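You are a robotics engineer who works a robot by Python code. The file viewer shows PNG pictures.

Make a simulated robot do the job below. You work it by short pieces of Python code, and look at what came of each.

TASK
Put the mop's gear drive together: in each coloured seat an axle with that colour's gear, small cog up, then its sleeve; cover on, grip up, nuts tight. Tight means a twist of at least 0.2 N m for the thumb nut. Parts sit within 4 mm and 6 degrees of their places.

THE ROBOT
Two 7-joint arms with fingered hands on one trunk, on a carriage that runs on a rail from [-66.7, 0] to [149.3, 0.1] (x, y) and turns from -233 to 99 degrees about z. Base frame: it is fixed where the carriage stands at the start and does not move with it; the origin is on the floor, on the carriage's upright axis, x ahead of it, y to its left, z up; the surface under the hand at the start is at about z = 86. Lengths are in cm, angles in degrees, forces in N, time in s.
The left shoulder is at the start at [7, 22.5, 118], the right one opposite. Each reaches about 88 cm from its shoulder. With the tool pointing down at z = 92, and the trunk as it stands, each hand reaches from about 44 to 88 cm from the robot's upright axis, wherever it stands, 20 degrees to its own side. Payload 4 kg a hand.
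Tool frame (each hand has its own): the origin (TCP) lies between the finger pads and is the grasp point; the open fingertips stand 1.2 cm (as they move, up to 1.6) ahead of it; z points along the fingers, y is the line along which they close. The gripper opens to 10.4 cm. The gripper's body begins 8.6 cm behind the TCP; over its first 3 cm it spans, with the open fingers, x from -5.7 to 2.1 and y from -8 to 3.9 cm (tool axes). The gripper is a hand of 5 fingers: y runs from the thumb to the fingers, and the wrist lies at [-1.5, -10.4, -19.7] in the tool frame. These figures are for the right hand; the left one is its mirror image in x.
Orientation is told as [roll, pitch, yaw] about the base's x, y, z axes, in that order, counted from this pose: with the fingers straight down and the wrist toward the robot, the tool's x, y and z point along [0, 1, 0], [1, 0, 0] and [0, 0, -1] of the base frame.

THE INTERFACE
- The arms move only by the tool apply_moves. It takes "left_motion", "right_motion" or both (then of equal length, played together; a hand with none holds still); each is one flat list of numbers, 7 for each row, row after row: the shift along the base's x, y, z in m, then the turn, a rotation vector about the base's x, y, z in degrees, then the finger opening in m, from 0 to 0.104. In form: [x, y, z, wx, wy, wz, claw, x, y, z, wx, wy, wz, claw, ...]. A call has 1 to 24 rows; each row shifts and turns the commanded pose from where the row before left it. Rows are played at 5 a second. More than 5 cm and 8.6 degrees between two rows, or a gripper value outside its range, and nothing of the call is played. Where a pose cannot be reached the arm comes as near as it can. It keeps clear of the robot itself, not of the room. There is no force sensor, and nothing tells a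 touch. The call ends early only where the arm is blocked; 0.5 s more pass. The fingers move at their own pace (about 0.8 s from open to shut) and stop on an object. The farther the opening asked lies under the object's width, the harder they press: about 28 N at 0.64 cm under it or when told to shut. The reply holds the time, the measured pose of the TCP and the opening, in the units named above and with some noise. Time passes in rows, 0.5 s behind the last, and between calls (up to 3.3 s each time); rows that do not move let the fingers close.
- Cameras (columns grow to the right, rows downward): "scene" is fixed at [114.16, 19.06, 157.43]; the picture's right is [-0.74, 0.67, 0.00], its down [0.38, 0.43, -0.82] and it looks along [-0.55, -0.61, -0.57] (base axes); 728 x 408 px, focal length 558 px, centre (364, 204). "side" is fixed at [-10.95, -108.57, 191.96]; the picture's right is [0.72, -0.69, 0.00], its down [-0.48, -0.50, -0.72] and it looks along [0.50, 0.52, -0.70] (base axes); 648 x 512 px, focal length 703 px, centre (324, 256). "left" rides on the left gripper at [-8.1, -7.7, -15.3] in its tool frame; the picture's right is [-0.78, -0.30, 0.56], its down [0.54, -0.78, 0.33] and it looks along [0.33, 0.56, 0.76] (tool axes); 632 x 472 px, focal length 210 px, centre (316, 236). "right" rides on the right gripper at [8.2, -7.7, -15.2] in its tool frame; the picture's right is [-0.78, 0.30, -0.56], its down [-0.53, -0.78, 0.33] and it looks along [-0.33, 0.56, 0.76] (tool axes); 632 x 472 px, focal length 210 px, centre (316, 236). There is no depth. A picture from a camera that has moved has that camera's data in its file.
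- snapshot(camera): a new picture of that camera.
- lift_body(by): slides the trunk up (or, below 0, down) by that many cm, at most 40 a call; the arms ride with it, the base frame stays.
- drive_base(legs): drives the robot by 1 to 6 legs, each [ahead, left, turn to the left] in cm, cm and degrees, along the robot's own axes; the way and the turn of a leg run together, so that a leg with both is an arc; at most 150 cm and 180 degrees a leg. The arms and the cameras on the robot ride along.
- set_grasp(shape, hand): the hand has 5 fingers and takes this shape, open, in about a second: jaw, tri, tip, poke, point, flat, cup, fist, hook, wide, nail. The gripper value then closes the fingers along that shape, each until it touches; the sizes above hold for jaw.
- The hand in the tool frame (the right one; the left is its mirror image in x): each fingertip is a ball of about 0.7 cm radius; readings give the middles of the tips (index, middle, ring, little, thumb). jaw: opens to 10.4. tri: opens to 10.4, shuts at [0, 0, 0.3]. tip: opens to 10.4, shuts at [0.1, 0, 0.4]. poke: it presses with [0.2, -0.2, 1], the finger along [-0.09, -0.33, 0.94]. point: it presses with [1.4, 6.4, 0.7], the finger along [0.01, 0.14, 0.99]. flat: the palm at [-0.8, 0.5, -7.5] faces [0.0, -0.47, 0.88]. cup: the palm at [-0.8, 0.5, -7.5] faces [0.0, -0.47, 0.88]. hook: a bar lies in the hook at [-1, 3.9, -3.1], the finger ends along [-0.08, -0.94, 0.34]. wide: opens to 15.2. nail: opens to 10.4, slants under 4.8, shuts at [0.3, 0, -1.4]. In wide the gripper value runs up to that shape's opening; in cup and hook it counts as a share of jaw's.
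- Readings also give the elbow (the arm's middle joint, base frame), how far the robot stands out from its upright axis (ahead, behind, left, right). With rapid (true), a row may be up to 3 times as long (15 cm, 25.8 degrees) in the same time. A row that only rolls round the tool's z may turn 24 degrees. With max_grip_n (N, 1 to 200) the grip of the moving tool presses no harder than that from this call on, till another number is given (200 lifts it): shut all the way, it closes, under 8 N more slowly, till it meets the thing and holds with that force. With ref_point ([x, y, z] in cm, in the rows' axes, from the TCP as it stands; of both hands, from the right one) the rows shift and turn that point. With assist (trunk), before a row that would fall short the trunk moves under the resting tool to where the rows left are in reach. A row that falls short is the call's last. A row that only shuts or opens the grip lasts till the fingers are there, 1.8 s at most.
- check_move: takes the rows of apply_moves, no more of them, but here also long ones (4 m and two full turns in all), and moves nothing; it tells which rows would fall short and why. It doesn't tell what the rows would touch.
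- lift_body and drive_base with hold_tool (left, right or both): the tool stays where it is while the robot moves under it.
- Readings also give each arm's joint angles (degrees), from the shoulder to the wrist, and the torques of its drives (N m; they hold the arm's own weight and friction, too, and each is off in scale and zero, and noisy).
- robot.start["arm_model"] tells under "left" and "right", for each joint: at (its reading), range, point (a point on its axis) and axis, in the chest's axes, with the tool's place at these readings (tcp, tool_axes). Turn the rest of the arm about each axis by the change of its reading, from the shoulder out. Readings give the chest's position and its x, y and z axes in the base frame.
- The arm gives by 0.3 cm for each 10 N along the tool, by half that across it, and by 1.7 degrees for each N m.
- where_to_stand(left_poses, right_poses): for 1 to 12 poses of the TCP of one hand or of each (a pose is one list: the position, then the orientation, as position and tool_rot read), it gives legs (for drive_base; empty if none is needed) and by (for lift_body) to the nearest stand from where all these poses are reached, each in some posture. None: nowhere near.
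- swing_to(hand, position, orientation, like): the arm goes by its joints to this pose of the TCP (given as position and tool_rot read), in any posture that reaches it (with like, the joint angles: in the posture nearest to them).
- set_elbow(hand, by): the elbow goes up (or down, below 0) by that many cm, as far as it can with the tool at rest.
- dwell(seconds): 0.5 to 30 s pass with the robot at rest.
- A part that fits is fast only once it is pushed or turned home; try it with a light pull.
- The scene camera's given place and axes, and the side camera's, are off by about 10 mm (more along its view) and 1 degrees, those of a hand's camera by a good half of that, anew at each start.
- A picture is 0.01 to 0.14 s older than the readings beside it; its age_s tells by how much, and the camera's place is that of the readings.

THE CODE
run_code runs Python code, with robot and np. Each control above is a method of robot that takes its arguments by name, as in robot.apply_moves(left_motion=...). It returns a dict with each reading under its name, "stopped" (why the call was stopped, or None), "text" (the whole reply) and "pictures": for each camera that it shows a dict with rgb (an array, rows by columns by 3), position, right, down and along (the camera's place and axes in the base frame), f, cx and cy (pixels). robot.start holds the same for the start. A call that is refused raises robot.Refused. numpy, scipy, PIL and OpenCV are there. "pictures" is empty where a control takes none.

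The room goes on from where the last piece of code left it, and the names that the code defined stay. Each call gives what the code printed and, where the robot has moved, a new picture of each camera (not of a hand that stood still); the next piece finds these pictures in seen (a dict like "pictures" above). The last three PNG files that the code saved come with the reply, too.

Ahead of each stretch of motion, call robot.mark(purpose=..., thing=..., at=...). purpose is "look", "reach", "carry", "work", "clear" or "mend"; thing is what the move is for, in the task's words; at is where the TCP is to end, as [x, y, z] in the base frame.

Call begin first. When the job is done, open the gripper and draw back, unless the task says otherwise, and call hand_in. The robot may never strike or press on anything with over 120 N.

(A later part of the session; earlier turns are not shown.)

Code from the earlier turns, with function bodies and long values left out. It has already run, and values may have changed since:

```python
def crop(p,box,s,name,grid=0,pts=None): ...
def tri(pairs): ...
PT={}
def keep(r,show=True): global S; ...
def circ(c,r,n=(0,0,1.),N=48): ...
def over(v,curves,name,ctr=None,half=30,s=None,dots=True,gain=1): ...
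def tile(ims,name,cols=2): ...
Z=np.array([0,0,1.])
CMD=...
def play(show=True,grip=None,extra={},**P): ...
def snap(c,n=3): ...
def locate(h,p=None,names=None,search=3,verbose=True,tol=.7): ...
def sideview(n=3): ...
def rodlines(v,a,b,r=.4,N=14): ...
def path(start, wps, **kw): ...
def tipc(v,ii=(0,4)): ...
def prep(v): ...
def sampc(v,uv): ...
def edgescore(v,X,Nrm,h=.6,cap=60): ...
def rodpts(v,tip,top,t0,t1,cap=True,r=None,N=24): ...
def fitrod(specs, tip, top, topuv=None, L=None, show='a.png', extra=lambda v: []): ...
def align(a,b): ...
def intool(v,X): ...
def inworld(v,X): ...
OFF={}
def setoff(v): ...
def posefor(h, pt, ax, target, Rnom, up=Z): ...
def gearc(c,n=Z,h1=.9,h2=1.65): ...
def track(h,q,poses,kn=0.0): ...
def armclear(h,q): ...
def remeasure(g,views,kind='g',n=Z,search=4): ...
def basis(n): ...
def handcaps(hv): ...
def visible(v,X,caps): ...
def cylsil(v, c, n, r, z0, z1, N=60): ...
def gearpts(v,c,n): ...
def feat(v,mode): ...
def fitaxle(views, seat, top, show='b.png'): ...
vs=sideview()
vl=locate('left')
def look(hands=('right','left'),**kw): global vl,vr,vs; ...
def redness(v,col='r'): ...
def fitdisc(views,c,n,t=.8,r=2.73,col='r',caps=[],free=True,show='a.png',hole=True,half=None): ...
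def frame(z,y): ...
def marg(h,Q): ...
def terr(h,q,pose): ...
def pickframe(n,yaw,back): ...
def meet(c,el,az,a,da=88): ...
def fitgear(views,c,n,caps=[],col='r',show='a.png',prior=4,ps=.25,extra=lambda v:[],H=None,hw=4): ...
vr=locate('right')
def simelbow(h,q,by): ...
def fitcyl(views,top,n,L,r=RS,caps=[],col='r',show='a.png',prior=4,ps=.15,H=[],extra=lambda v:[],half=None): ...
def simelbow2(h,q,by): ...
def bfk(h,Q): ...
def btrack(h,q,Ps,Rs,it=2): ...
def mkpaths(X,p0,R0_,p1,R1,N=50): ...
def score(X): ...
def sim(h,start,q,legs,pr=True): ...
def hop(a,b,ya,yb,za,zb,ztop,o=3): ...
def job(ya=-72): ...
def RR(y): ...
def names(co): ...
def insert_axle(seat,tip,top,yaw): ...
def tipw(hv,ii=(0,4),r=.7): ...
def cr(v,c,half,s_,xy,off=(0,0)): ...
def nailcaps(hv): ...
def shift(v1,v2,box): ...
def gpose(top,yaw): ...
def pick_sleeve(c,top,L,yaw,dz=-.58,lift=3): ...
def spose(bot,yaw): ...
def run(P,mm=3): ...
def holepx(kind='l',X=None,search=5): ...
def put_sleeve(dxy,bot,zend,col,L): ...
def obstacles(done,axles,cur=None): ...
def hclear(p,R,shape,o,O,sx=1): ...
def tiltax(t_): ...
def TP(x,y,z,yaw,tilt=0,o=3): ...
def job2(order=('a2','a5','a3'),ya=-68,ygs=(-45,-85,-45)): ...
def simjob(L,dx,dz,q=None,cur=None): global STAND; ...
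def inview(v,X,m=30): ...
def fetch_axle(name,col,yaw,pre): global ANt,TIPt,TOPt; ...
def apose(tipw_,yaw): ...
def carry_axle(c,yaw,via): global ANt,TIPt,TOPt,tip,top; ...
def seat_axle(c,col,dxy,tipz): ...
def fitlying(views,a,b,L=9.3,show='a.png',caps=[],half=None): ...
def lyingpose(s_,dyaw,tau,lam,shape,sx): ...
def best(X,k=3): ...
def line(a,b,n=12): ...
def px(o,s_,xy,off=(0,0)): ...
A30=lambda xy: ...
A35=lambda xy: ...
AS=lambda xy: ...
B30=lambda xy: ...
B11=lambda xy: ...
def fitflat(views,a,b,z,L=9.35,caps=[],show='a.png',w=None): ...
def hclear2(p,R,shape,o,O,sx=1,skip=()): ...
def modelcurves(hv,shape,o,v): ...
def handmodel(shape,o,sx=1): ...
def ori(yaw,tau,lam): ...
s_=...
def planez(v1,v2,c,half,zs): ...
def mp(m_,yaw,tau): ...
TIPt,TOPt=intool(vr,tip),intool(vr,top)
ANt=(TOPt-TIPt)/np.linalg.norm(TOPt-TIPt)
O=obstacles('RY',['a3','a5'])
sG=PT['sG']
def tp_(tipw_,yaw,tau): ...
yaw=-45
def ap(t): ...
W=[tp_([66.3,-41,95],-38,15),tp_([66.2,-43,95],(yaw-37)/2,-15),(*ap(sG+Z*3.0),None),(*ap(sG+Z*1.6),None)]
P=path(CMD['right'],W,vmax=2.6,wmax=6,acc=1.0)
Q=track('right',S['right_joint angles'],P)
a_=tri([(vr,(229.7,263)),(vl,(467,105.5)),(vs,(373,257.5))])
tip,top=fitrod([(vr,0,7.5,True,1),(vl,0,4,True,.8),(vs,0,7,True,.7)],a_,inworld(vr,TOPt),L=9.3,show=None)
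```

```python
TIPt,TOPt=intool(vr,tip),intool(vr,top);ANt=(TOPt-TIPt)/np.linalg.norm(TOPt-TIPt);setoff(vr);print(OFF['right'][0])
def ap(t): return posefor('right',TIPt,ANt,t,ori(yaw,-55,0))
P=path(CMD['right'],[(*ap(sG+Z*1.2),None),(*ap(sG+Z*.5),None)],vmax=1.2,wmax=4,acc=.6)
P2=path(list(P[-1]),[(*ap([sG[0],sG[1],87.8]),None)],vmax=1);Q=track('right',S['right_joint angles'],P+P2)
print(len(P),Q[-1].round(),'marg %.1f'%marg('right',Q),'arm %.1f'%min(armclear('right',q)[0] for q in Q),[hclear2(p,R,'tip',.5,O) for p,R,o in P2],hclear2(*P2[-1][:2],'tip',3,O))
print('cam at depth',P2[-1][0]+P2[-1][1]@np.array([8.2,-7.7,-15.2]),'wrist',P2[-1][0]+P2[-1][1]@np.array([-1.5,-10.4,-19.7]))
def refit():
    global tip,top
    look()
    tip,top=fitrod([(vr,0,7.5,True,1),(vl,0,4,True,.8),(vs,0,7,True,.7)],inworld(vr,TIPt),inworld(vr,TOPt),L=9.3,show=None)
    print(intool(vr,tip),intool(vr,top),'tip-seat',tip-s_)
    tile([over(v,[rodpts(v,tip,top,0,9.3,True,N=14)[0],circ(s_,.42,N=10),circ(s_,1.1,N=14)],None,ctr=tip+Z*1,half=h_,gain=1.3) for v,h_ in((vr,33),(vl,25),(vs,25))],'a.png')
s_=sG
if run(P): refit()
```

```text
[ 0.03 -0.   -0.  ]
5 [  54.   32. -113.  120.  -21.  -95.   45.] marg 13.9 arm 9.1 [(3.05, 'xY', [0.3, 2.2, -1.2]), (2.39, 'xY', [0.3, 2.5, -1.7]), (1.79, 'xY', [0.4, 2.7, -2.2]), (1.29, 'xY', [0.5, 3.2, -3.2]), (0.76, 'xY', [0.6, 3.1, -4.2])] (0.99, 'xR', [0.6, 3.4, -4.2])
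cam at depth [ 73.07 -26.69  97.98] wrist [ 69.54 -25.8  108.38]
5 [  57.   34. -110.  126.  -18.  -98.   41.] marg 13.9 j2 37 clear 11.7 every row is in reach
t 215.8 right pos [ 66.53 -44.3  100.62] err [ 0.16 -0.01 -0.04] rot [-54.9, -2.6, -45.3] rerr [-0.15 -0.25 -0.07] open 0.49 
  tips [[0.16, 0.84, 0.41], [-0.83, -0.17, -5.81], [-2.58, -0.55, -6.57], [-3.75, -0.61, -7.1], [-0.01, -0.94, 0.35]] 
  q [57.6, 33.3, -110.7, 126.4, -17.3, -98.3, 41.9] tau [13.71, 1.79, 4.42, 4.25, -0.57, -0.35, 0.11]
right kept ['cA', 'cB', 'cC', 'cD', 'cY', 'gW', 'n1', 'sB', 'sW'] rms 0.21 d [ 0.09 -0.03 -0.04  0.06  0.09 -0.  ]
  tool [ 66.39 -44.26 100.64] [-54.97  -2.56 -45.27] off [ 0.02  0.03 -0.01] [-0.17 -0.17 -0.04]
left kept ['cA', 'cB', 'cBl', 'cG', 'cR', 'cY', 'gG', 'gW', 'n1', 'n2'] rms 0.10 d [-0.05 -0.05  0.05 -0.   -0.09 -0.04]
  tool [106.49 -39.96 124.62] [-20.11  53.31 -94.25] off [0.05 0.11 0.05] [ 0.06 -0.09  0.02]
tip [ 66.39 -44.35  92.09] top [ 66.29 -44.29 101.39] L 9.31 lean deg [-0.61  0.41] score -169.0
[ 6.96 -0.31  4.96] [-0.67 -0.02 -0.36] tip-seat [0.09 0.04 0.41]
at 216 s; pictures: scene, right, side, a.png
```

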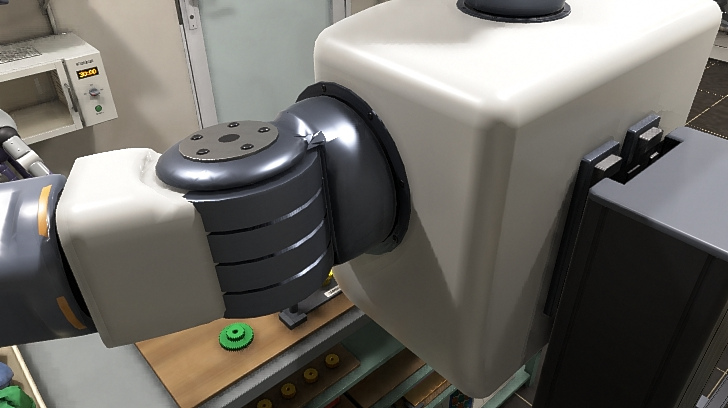

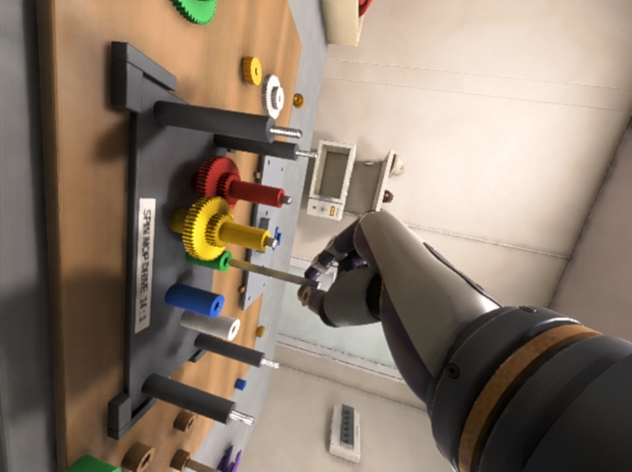

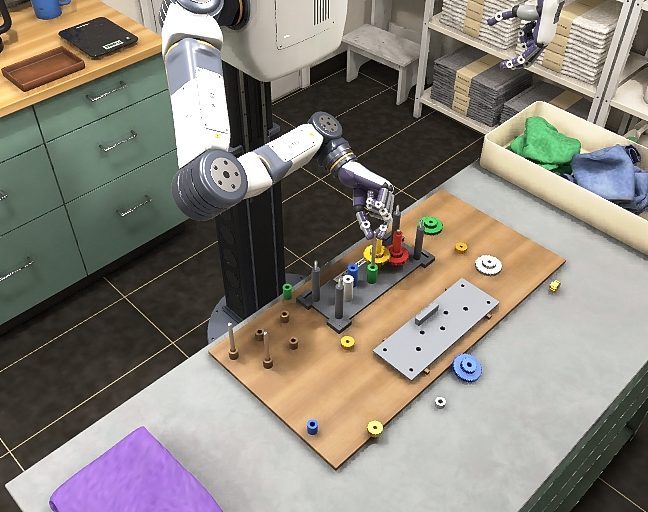

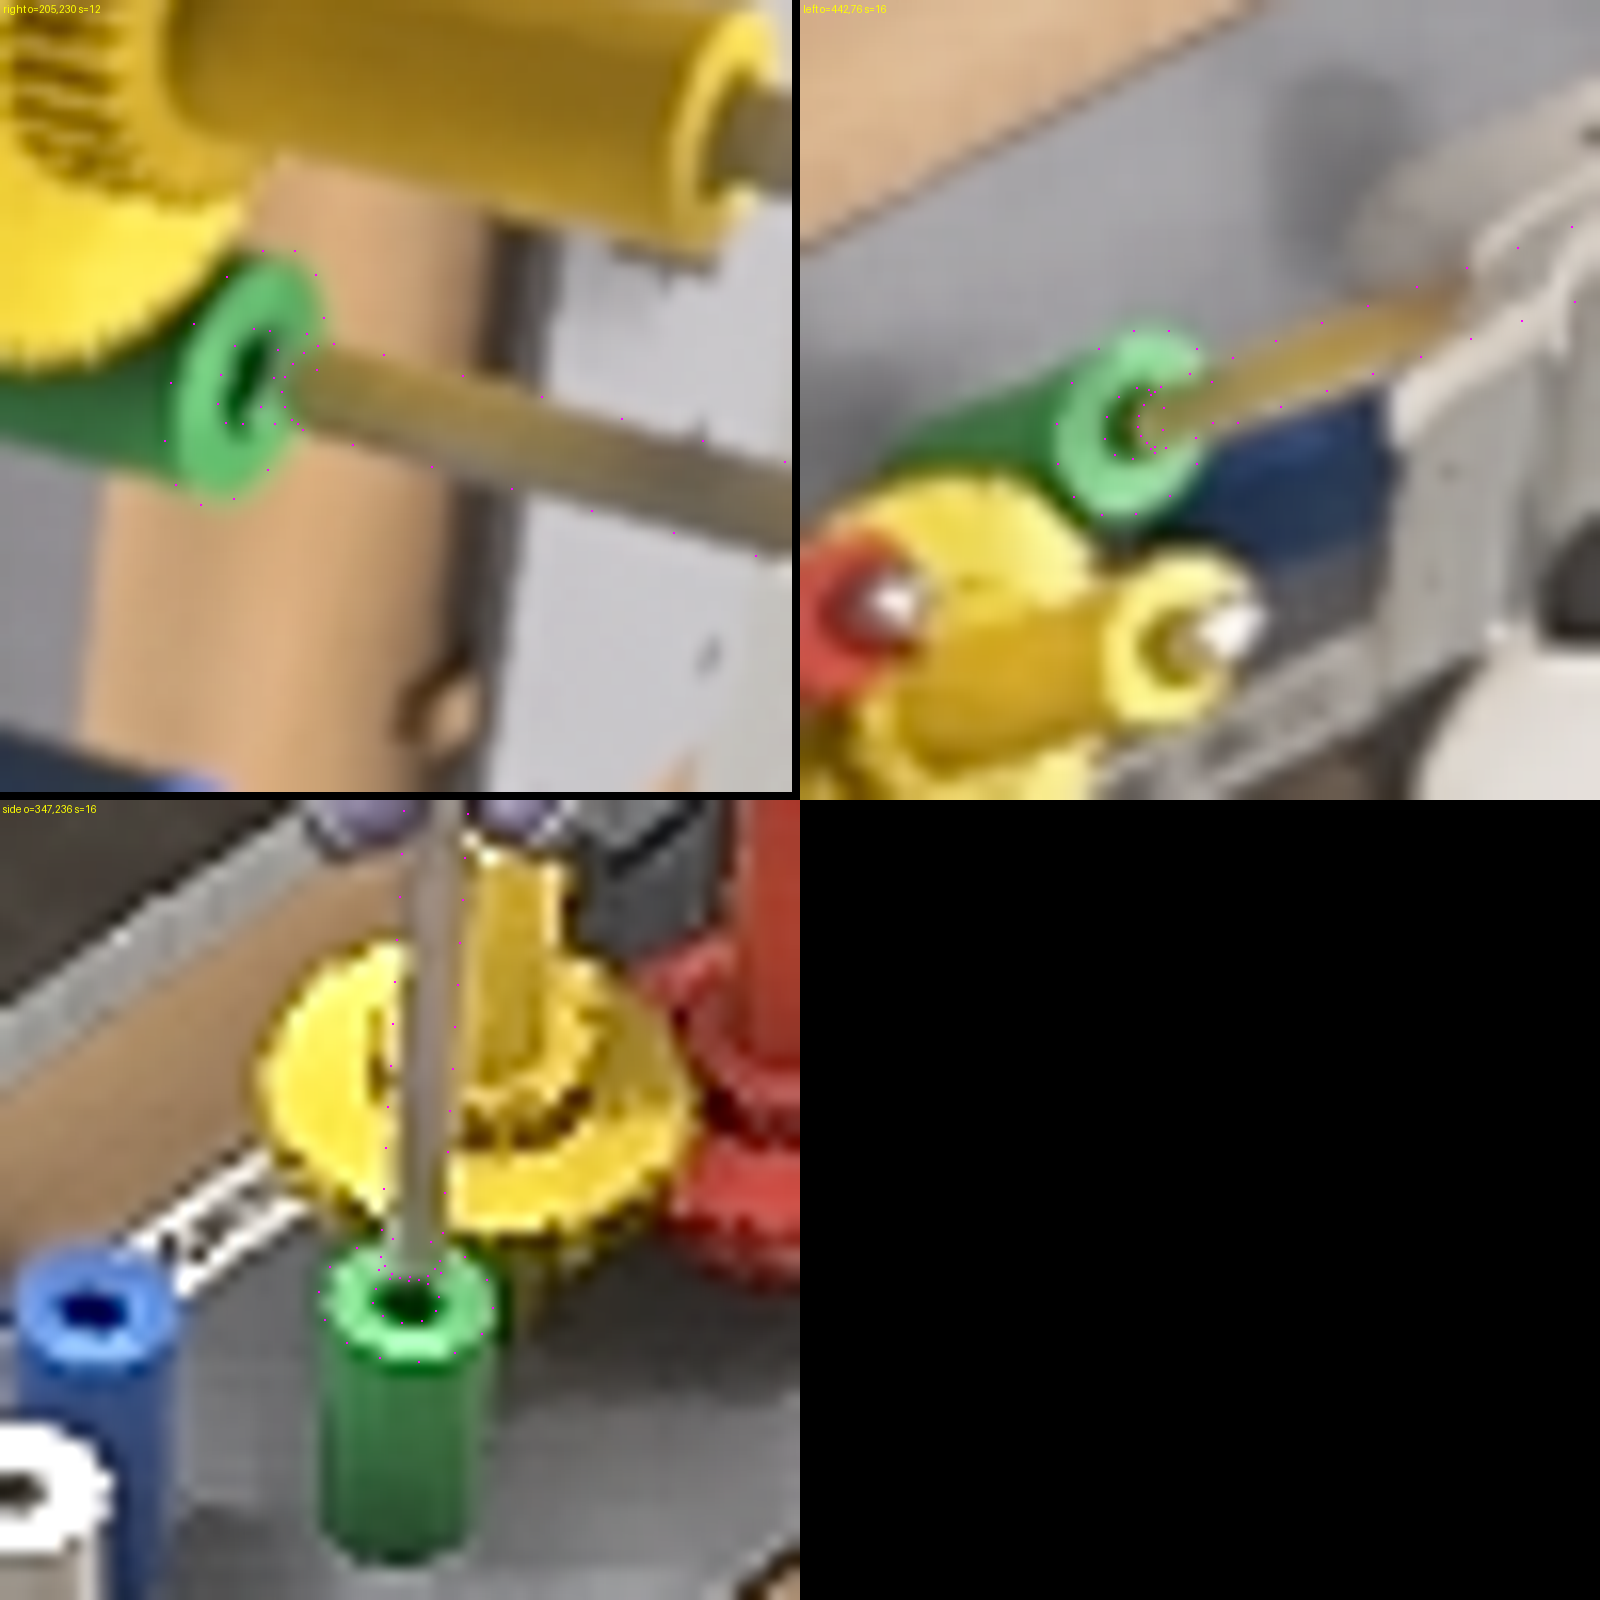

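```python
TIPt,TOPt=intool(vr,tip),intool(vr,top)
def nudge(d,n=None,vmax=.35,acc=.35,**kw):
    pc,Rc=CMD['right'][:2];play(right=path(CMD['right'],[(pc+np.array(d,float),Rc,None)],vmax=vmax,acc=acc,n=n),**kw)
v0_=vr
nudge([-.06,-.02,-.8]);look()
def cmpv(va,vb,ctr,half=25,name='b.png'):
    c=np.round(ctr).astype(int);box=(c[0]-half,c[1]-half,c[0]+half,c[1]+half)
    tile([crop(v['rgb'],box,16,None,grid=10) for v in(va,vb)],name)
cmpv(v0_,vr,(305,280))
tile([over(v,[rodpts(v,inworld(vr,TIPt),inworld(vr,TOPt),0,9.3,True,N=14)[0],circ(s_,1.1,N=14)],None,ctr=s_+Z*1,half=h_,gain=1.3) for v,h_ in((vr,33),(vl,25),(vs,25))],'a.png');print(inworld(vr,TIPt)-s_)
```

```text
t 216.8 right pos [ 66.33 -44.2   99.88] err [0.02 0.11 0.02] rot [-54.9, -2.6, -45.3] rerr [-0.15 -0.25 -0.07] open 0.49 
  tips [[0.16, 0.84, 0.41], [-0.83, -0.17, -5.81], [-2.58, -0.55, -6.57], [-3.75, -0.61, -7.1], [-0.01, -0.94, 0.35]] 
  q [56.8, 33.3, -111.1, 125.3, -18.2, -97.6, 42.5] tau [12.56, 1.81, 3.79, 4.09, -0.67, -0.33, 0.11]
right kept ['cA', 'cB', 'cC', 'cD', 'cY', 'gW', 'n1', 'sB', 'sW'] rms 0.26 d [ 0.16 -0.04 -0.04  0.   -0.02 -0.09]
  tool [ 66.36 -44.26  99.86] [-55.    -2.47 -45.45] off [0.05 0.05 0.  ] [-0.13 -0.09 -0.22]
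left kept ['cA', 'cB', 'cBl', 'cG', 'cR', 'cY', 'gG', 'gW', 'n1', 'n2'] rms 0.09 d [-0.05 -0.06  0.05 -0.01 -0.1  -0.03]
  tool [106.5  -39.96 124.61] [-20.11  53.32 -94.26] off [0.05 0.1  0.04] [ 0.06 -0.1   0.01]
[ 0.04  0.05 -0.37]
at 217 s; pictures: scene, right, side, b.png, a.png
```

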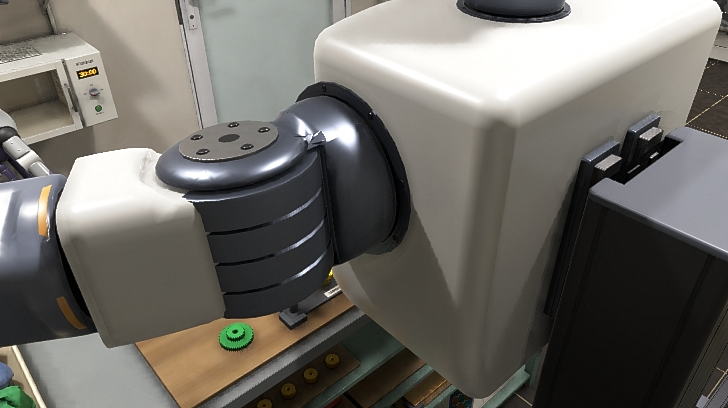

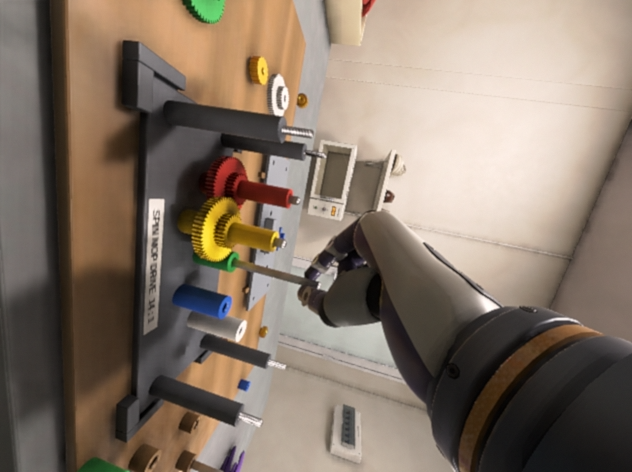

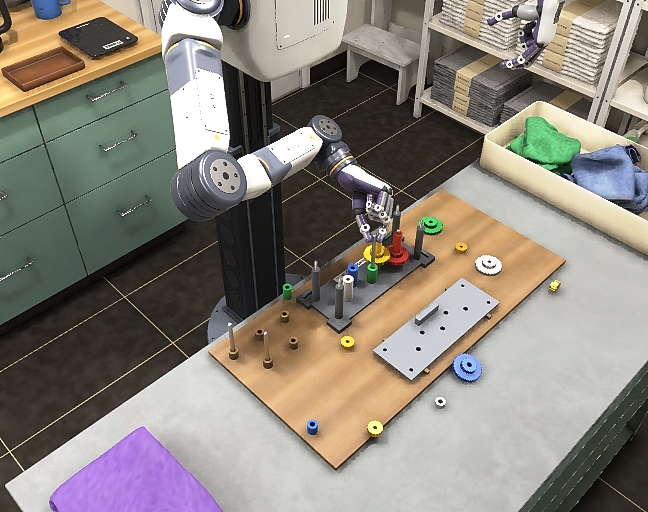

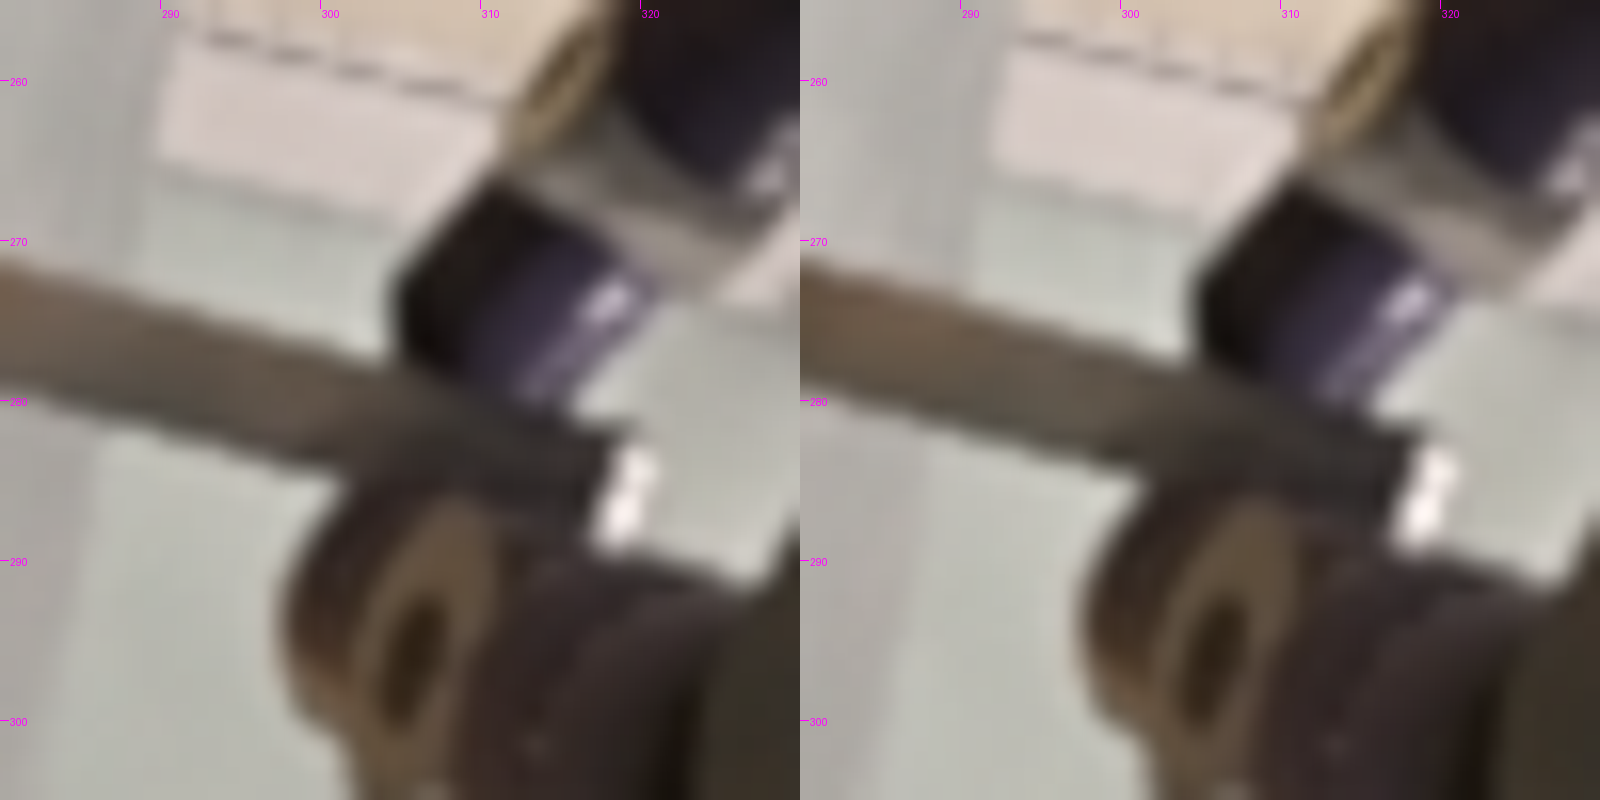

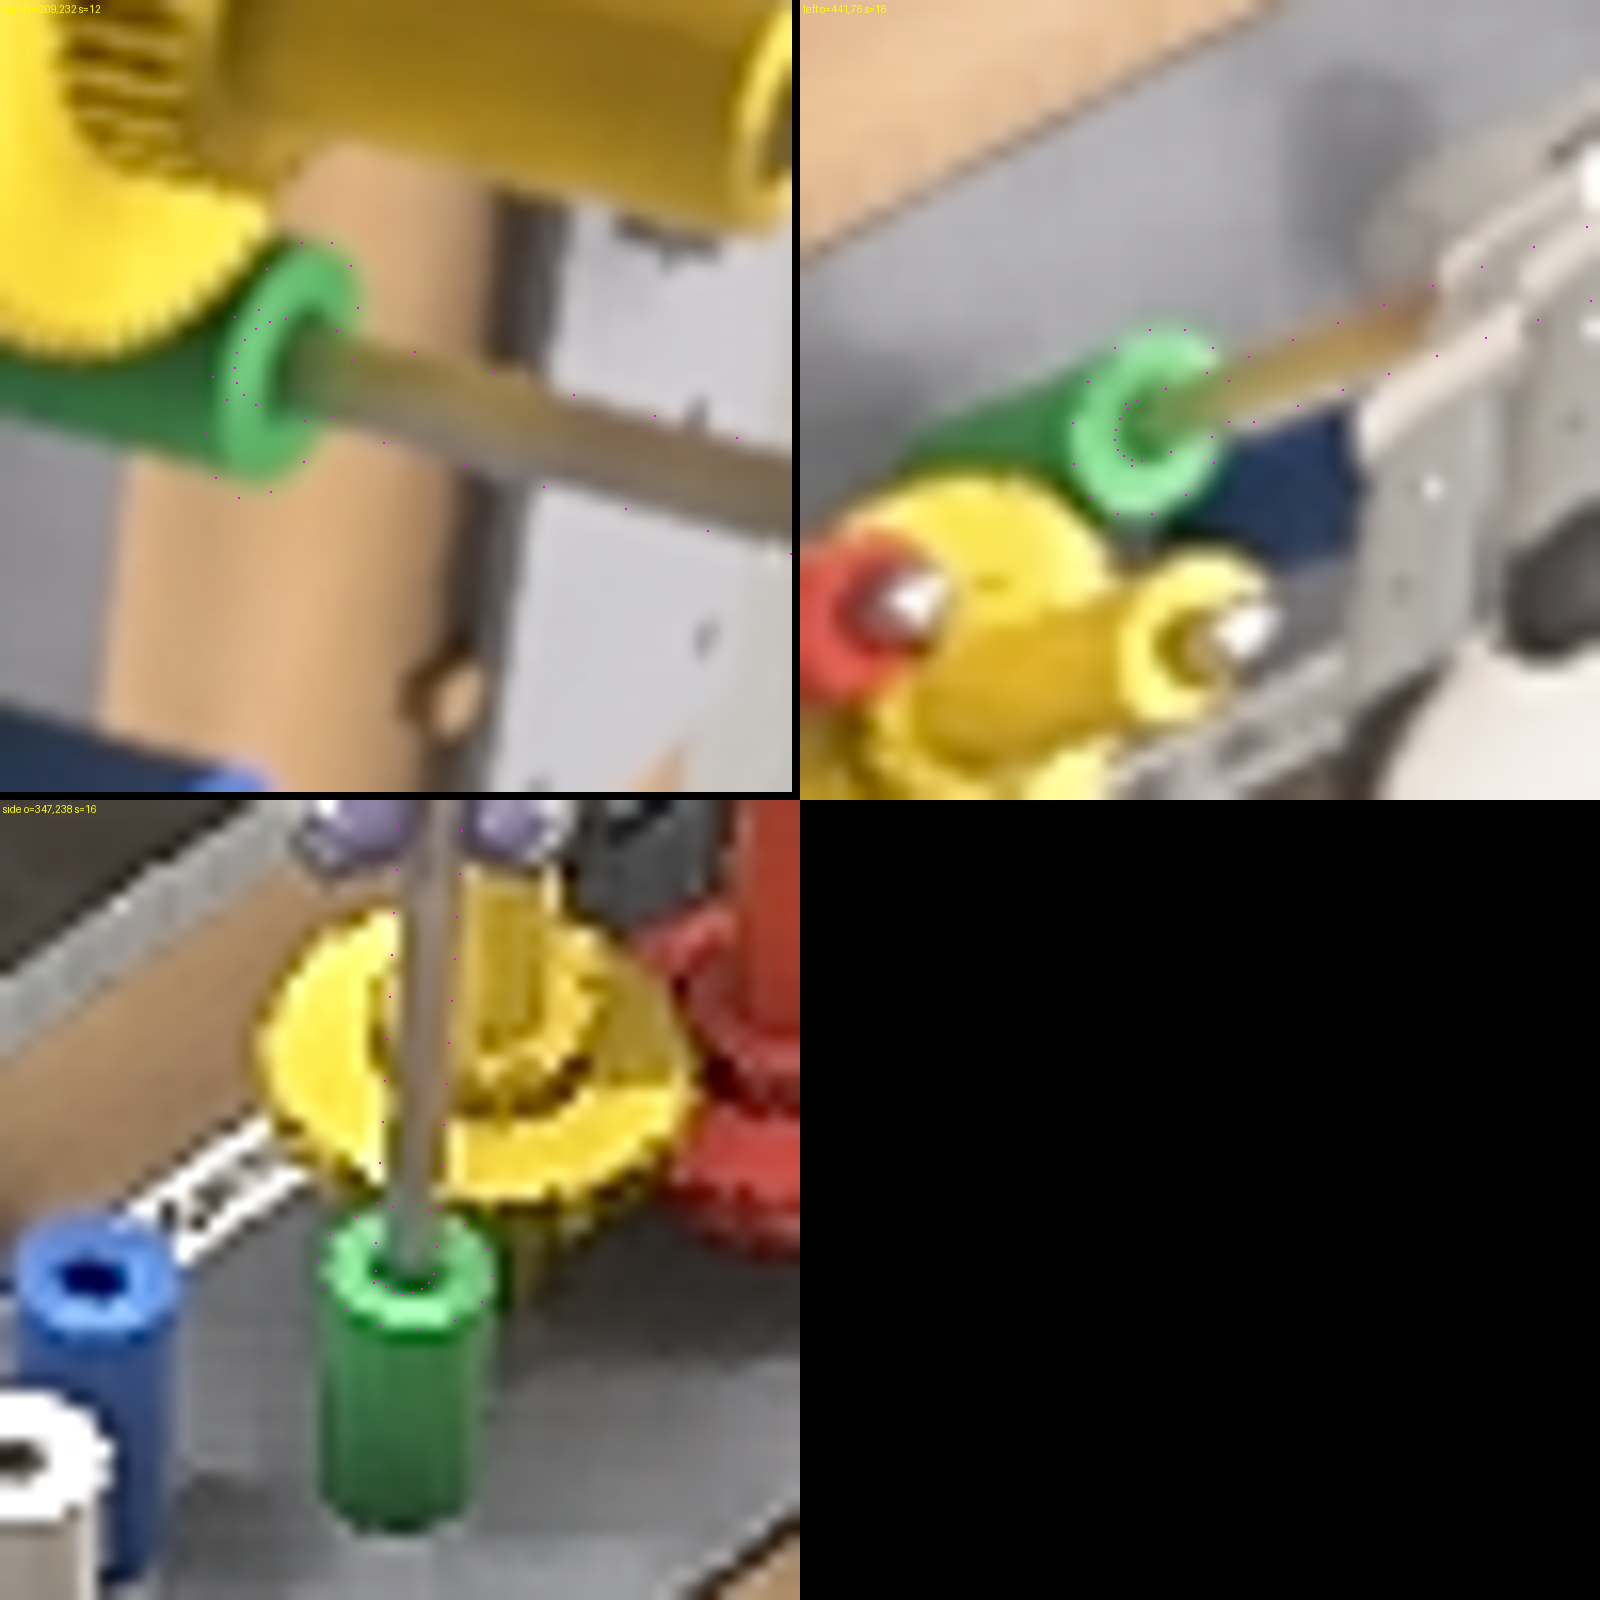

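```python
nudge([-.02,-.03,-.5],vmax=.3);look()
cmpv(v0_,vr,(305,280));print(inworld(vr,TIPt)-s_)
```

```text
t 217.7 right pos [ 66.28 -44.29  99.28] err [-0.01  0.05 -0.08] rot [-54.8, -2.6, -45.4] rerr [-0.08 -0.32 -0.16] open 0.49 
  tips [[0.16, 0.84, 0.41], [-0.83, -0.17, -5.81], [-2.58, -0.55, -6.57], [-3.75, -0.61, -7.1], [-0.01, -0.94, 0.35]] 
  q [56.4, 33.3, -111.3, 124.6, -18.7, -97.1, 42.8] tau [12.63, 0.68, 4.25, 3.67, -0.66, -0.24, 0.1]
right kept ['cA', 'cB', 'cBl', 'cC', 'cD', 'gW', 'n1', 'sB', 'sW'] rms 0.23 d [ 0.13 -0.07 -0.07 -0.03 -0.11 -0.04]
  tool [ 66.3  -44.3   99.36] [-55.    -2.43 -45.4 ] off [0.02 0.03 0.  ] [-0.1  -0.06 -0.17]
left kept ['cA', 'cB', 'cBl', 'cG', 'cR', 'cY', 'gG', 'gW', 'n1', 'n2'] rms 0.09 d [-0.05 -0.07  0.06 -0.01 -0.09 -0.03]
  tool [106.49 -39.95 124.61] [-20.11  53.32 -94.25] off [0.05 0.11 0.04] [ 0.06 -0.1   0.01]
[-0.01  0.01 -0.87]
at 218 s; pictures: scene, right, side, b.png
```

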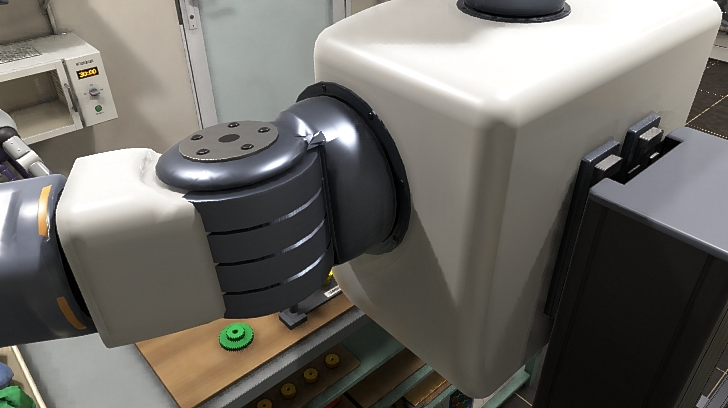

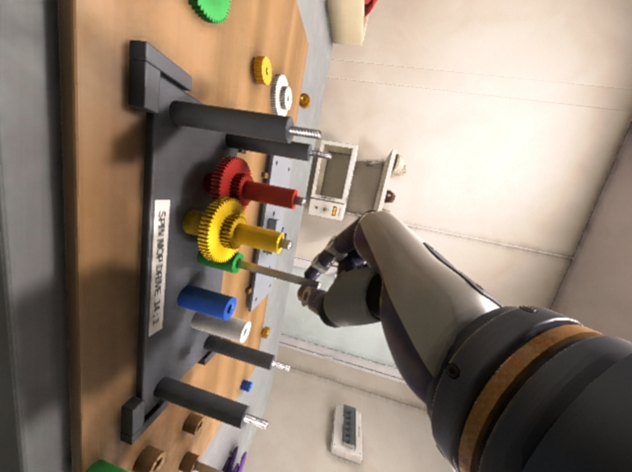

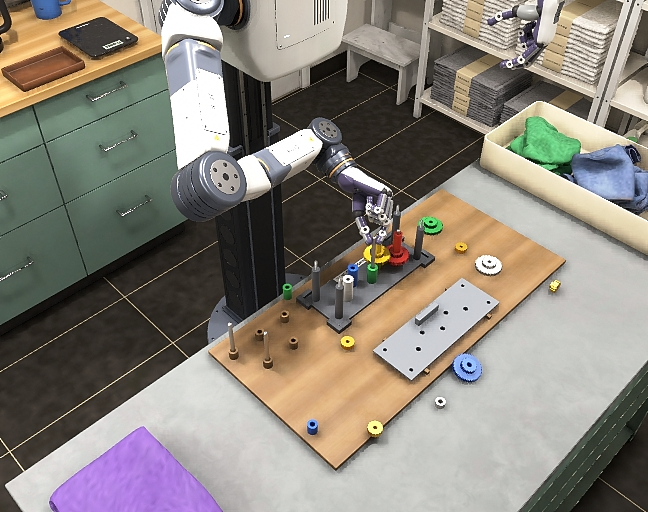

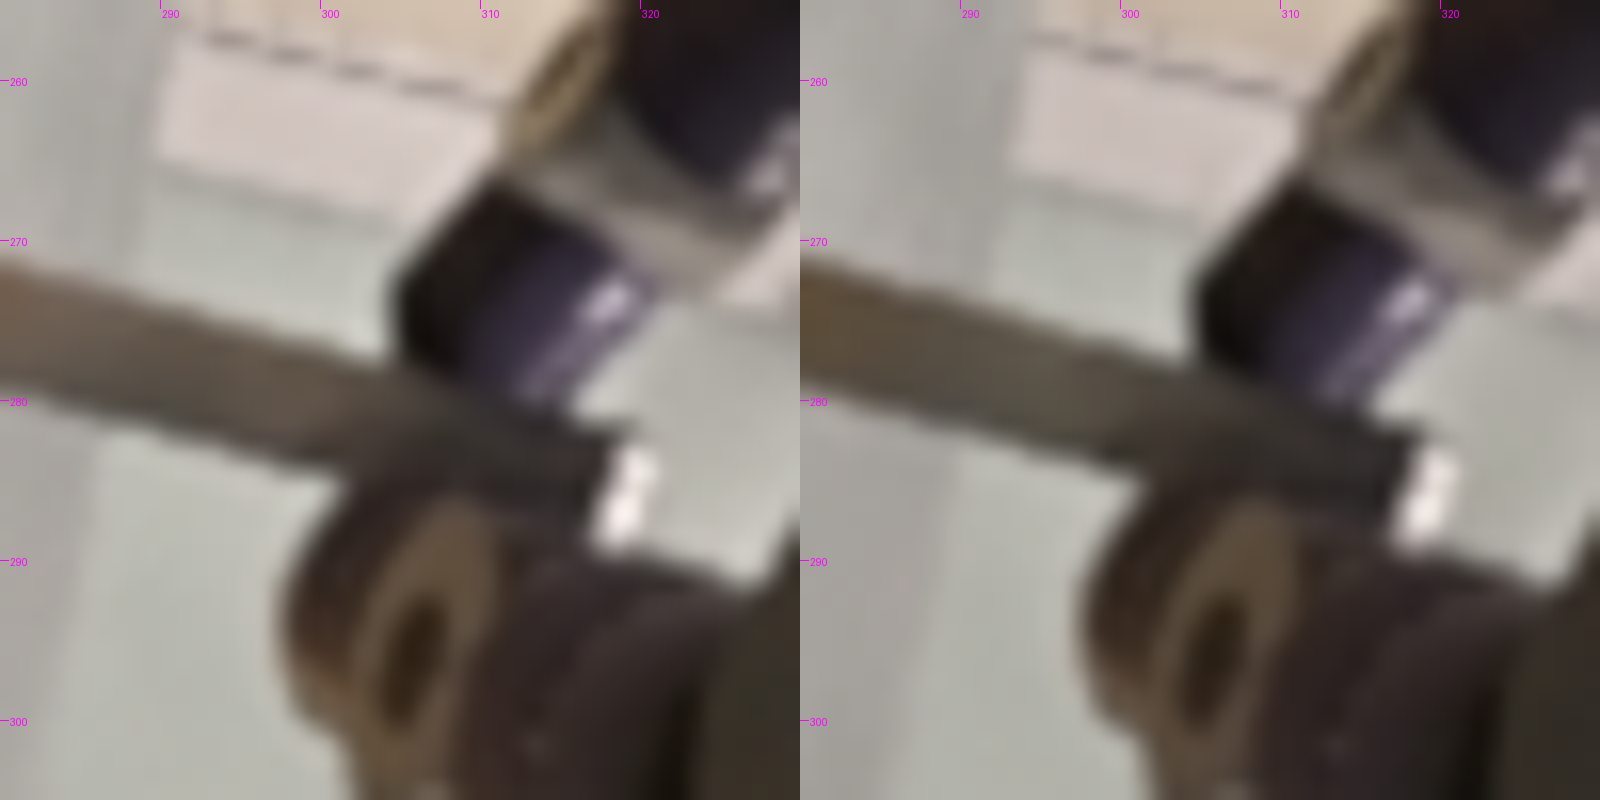

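```python
nudge([0,0,-2.85],vmax=.6,acc=.4);look()
cmpv(v0_,vr,(305,280));print(inworld(vr,TIPt)-s_,inworld(vr,TOPt))
tile([over(v,[rodpts(v,s_,np.array([s_[0],s_[1],97.35]),0,5.6,False,N=14)[0]],None,ctr=s_+Z*4.5,half=h_,gain=1.3) for v,h_ in((vr,60),(vl,40),(vs,40))],'a.png')
```

```text
t 219.2 right pos [ 66.32 -44.3   96.53] err [0.03 0.04 0.02] rot [-54.8, -2.5, -45.4] rerr [-0.01 -0.25 -0.16] open 0.49 
  tips [[0.16, 0.84, 0.41], [-0.83, -0.17, -5.81], [-2.58, -0.55, -6.57], [-3.75, -0.61, -7.1], [-0.01, -0.94, 0.35]] 
  q [54.4, 32.1, -113.1, 119.9, -20.9, -94.9, 45.6] tau [12.13, 0.82, 4.11, 3.57, -0.52, -0.37, 0.11]
right kept ['cA', 'cB', 'cBl', 'cC', 'cD', 'cY', 'gW', 'n1', 'sB'] rms 0.39 d [ 0.24  0.36 -0.    0.72 -0.32 -0.26]
  tool [ 66.15 -44.34  96.67] [-54.76  -2.23 -44.81] off [-0.14  0.    0.16] [ 0.21 -0.09  0.43]
left kept ['cA', 'cB', 'cBl', 'cG', 'cR', 'cY', 'gG', 'gW', 'lG', 'n1', 'n2', 'sG', 'sW'] rms 0.11 d [-0.05 -0.1   0.   -0.07 -0.08 -0.06]
  tool [106.48 -39.98 124.64] [-20.08  53.4  -94.21] off [0.04 0.09 0.07] [ 0.14 -0.12  0.03]
[-0.17  0.02 -3.56] [ 66.05 -44.37  97.42]
at 219 s; pictures: scene, right, side, b.png, a.png
```

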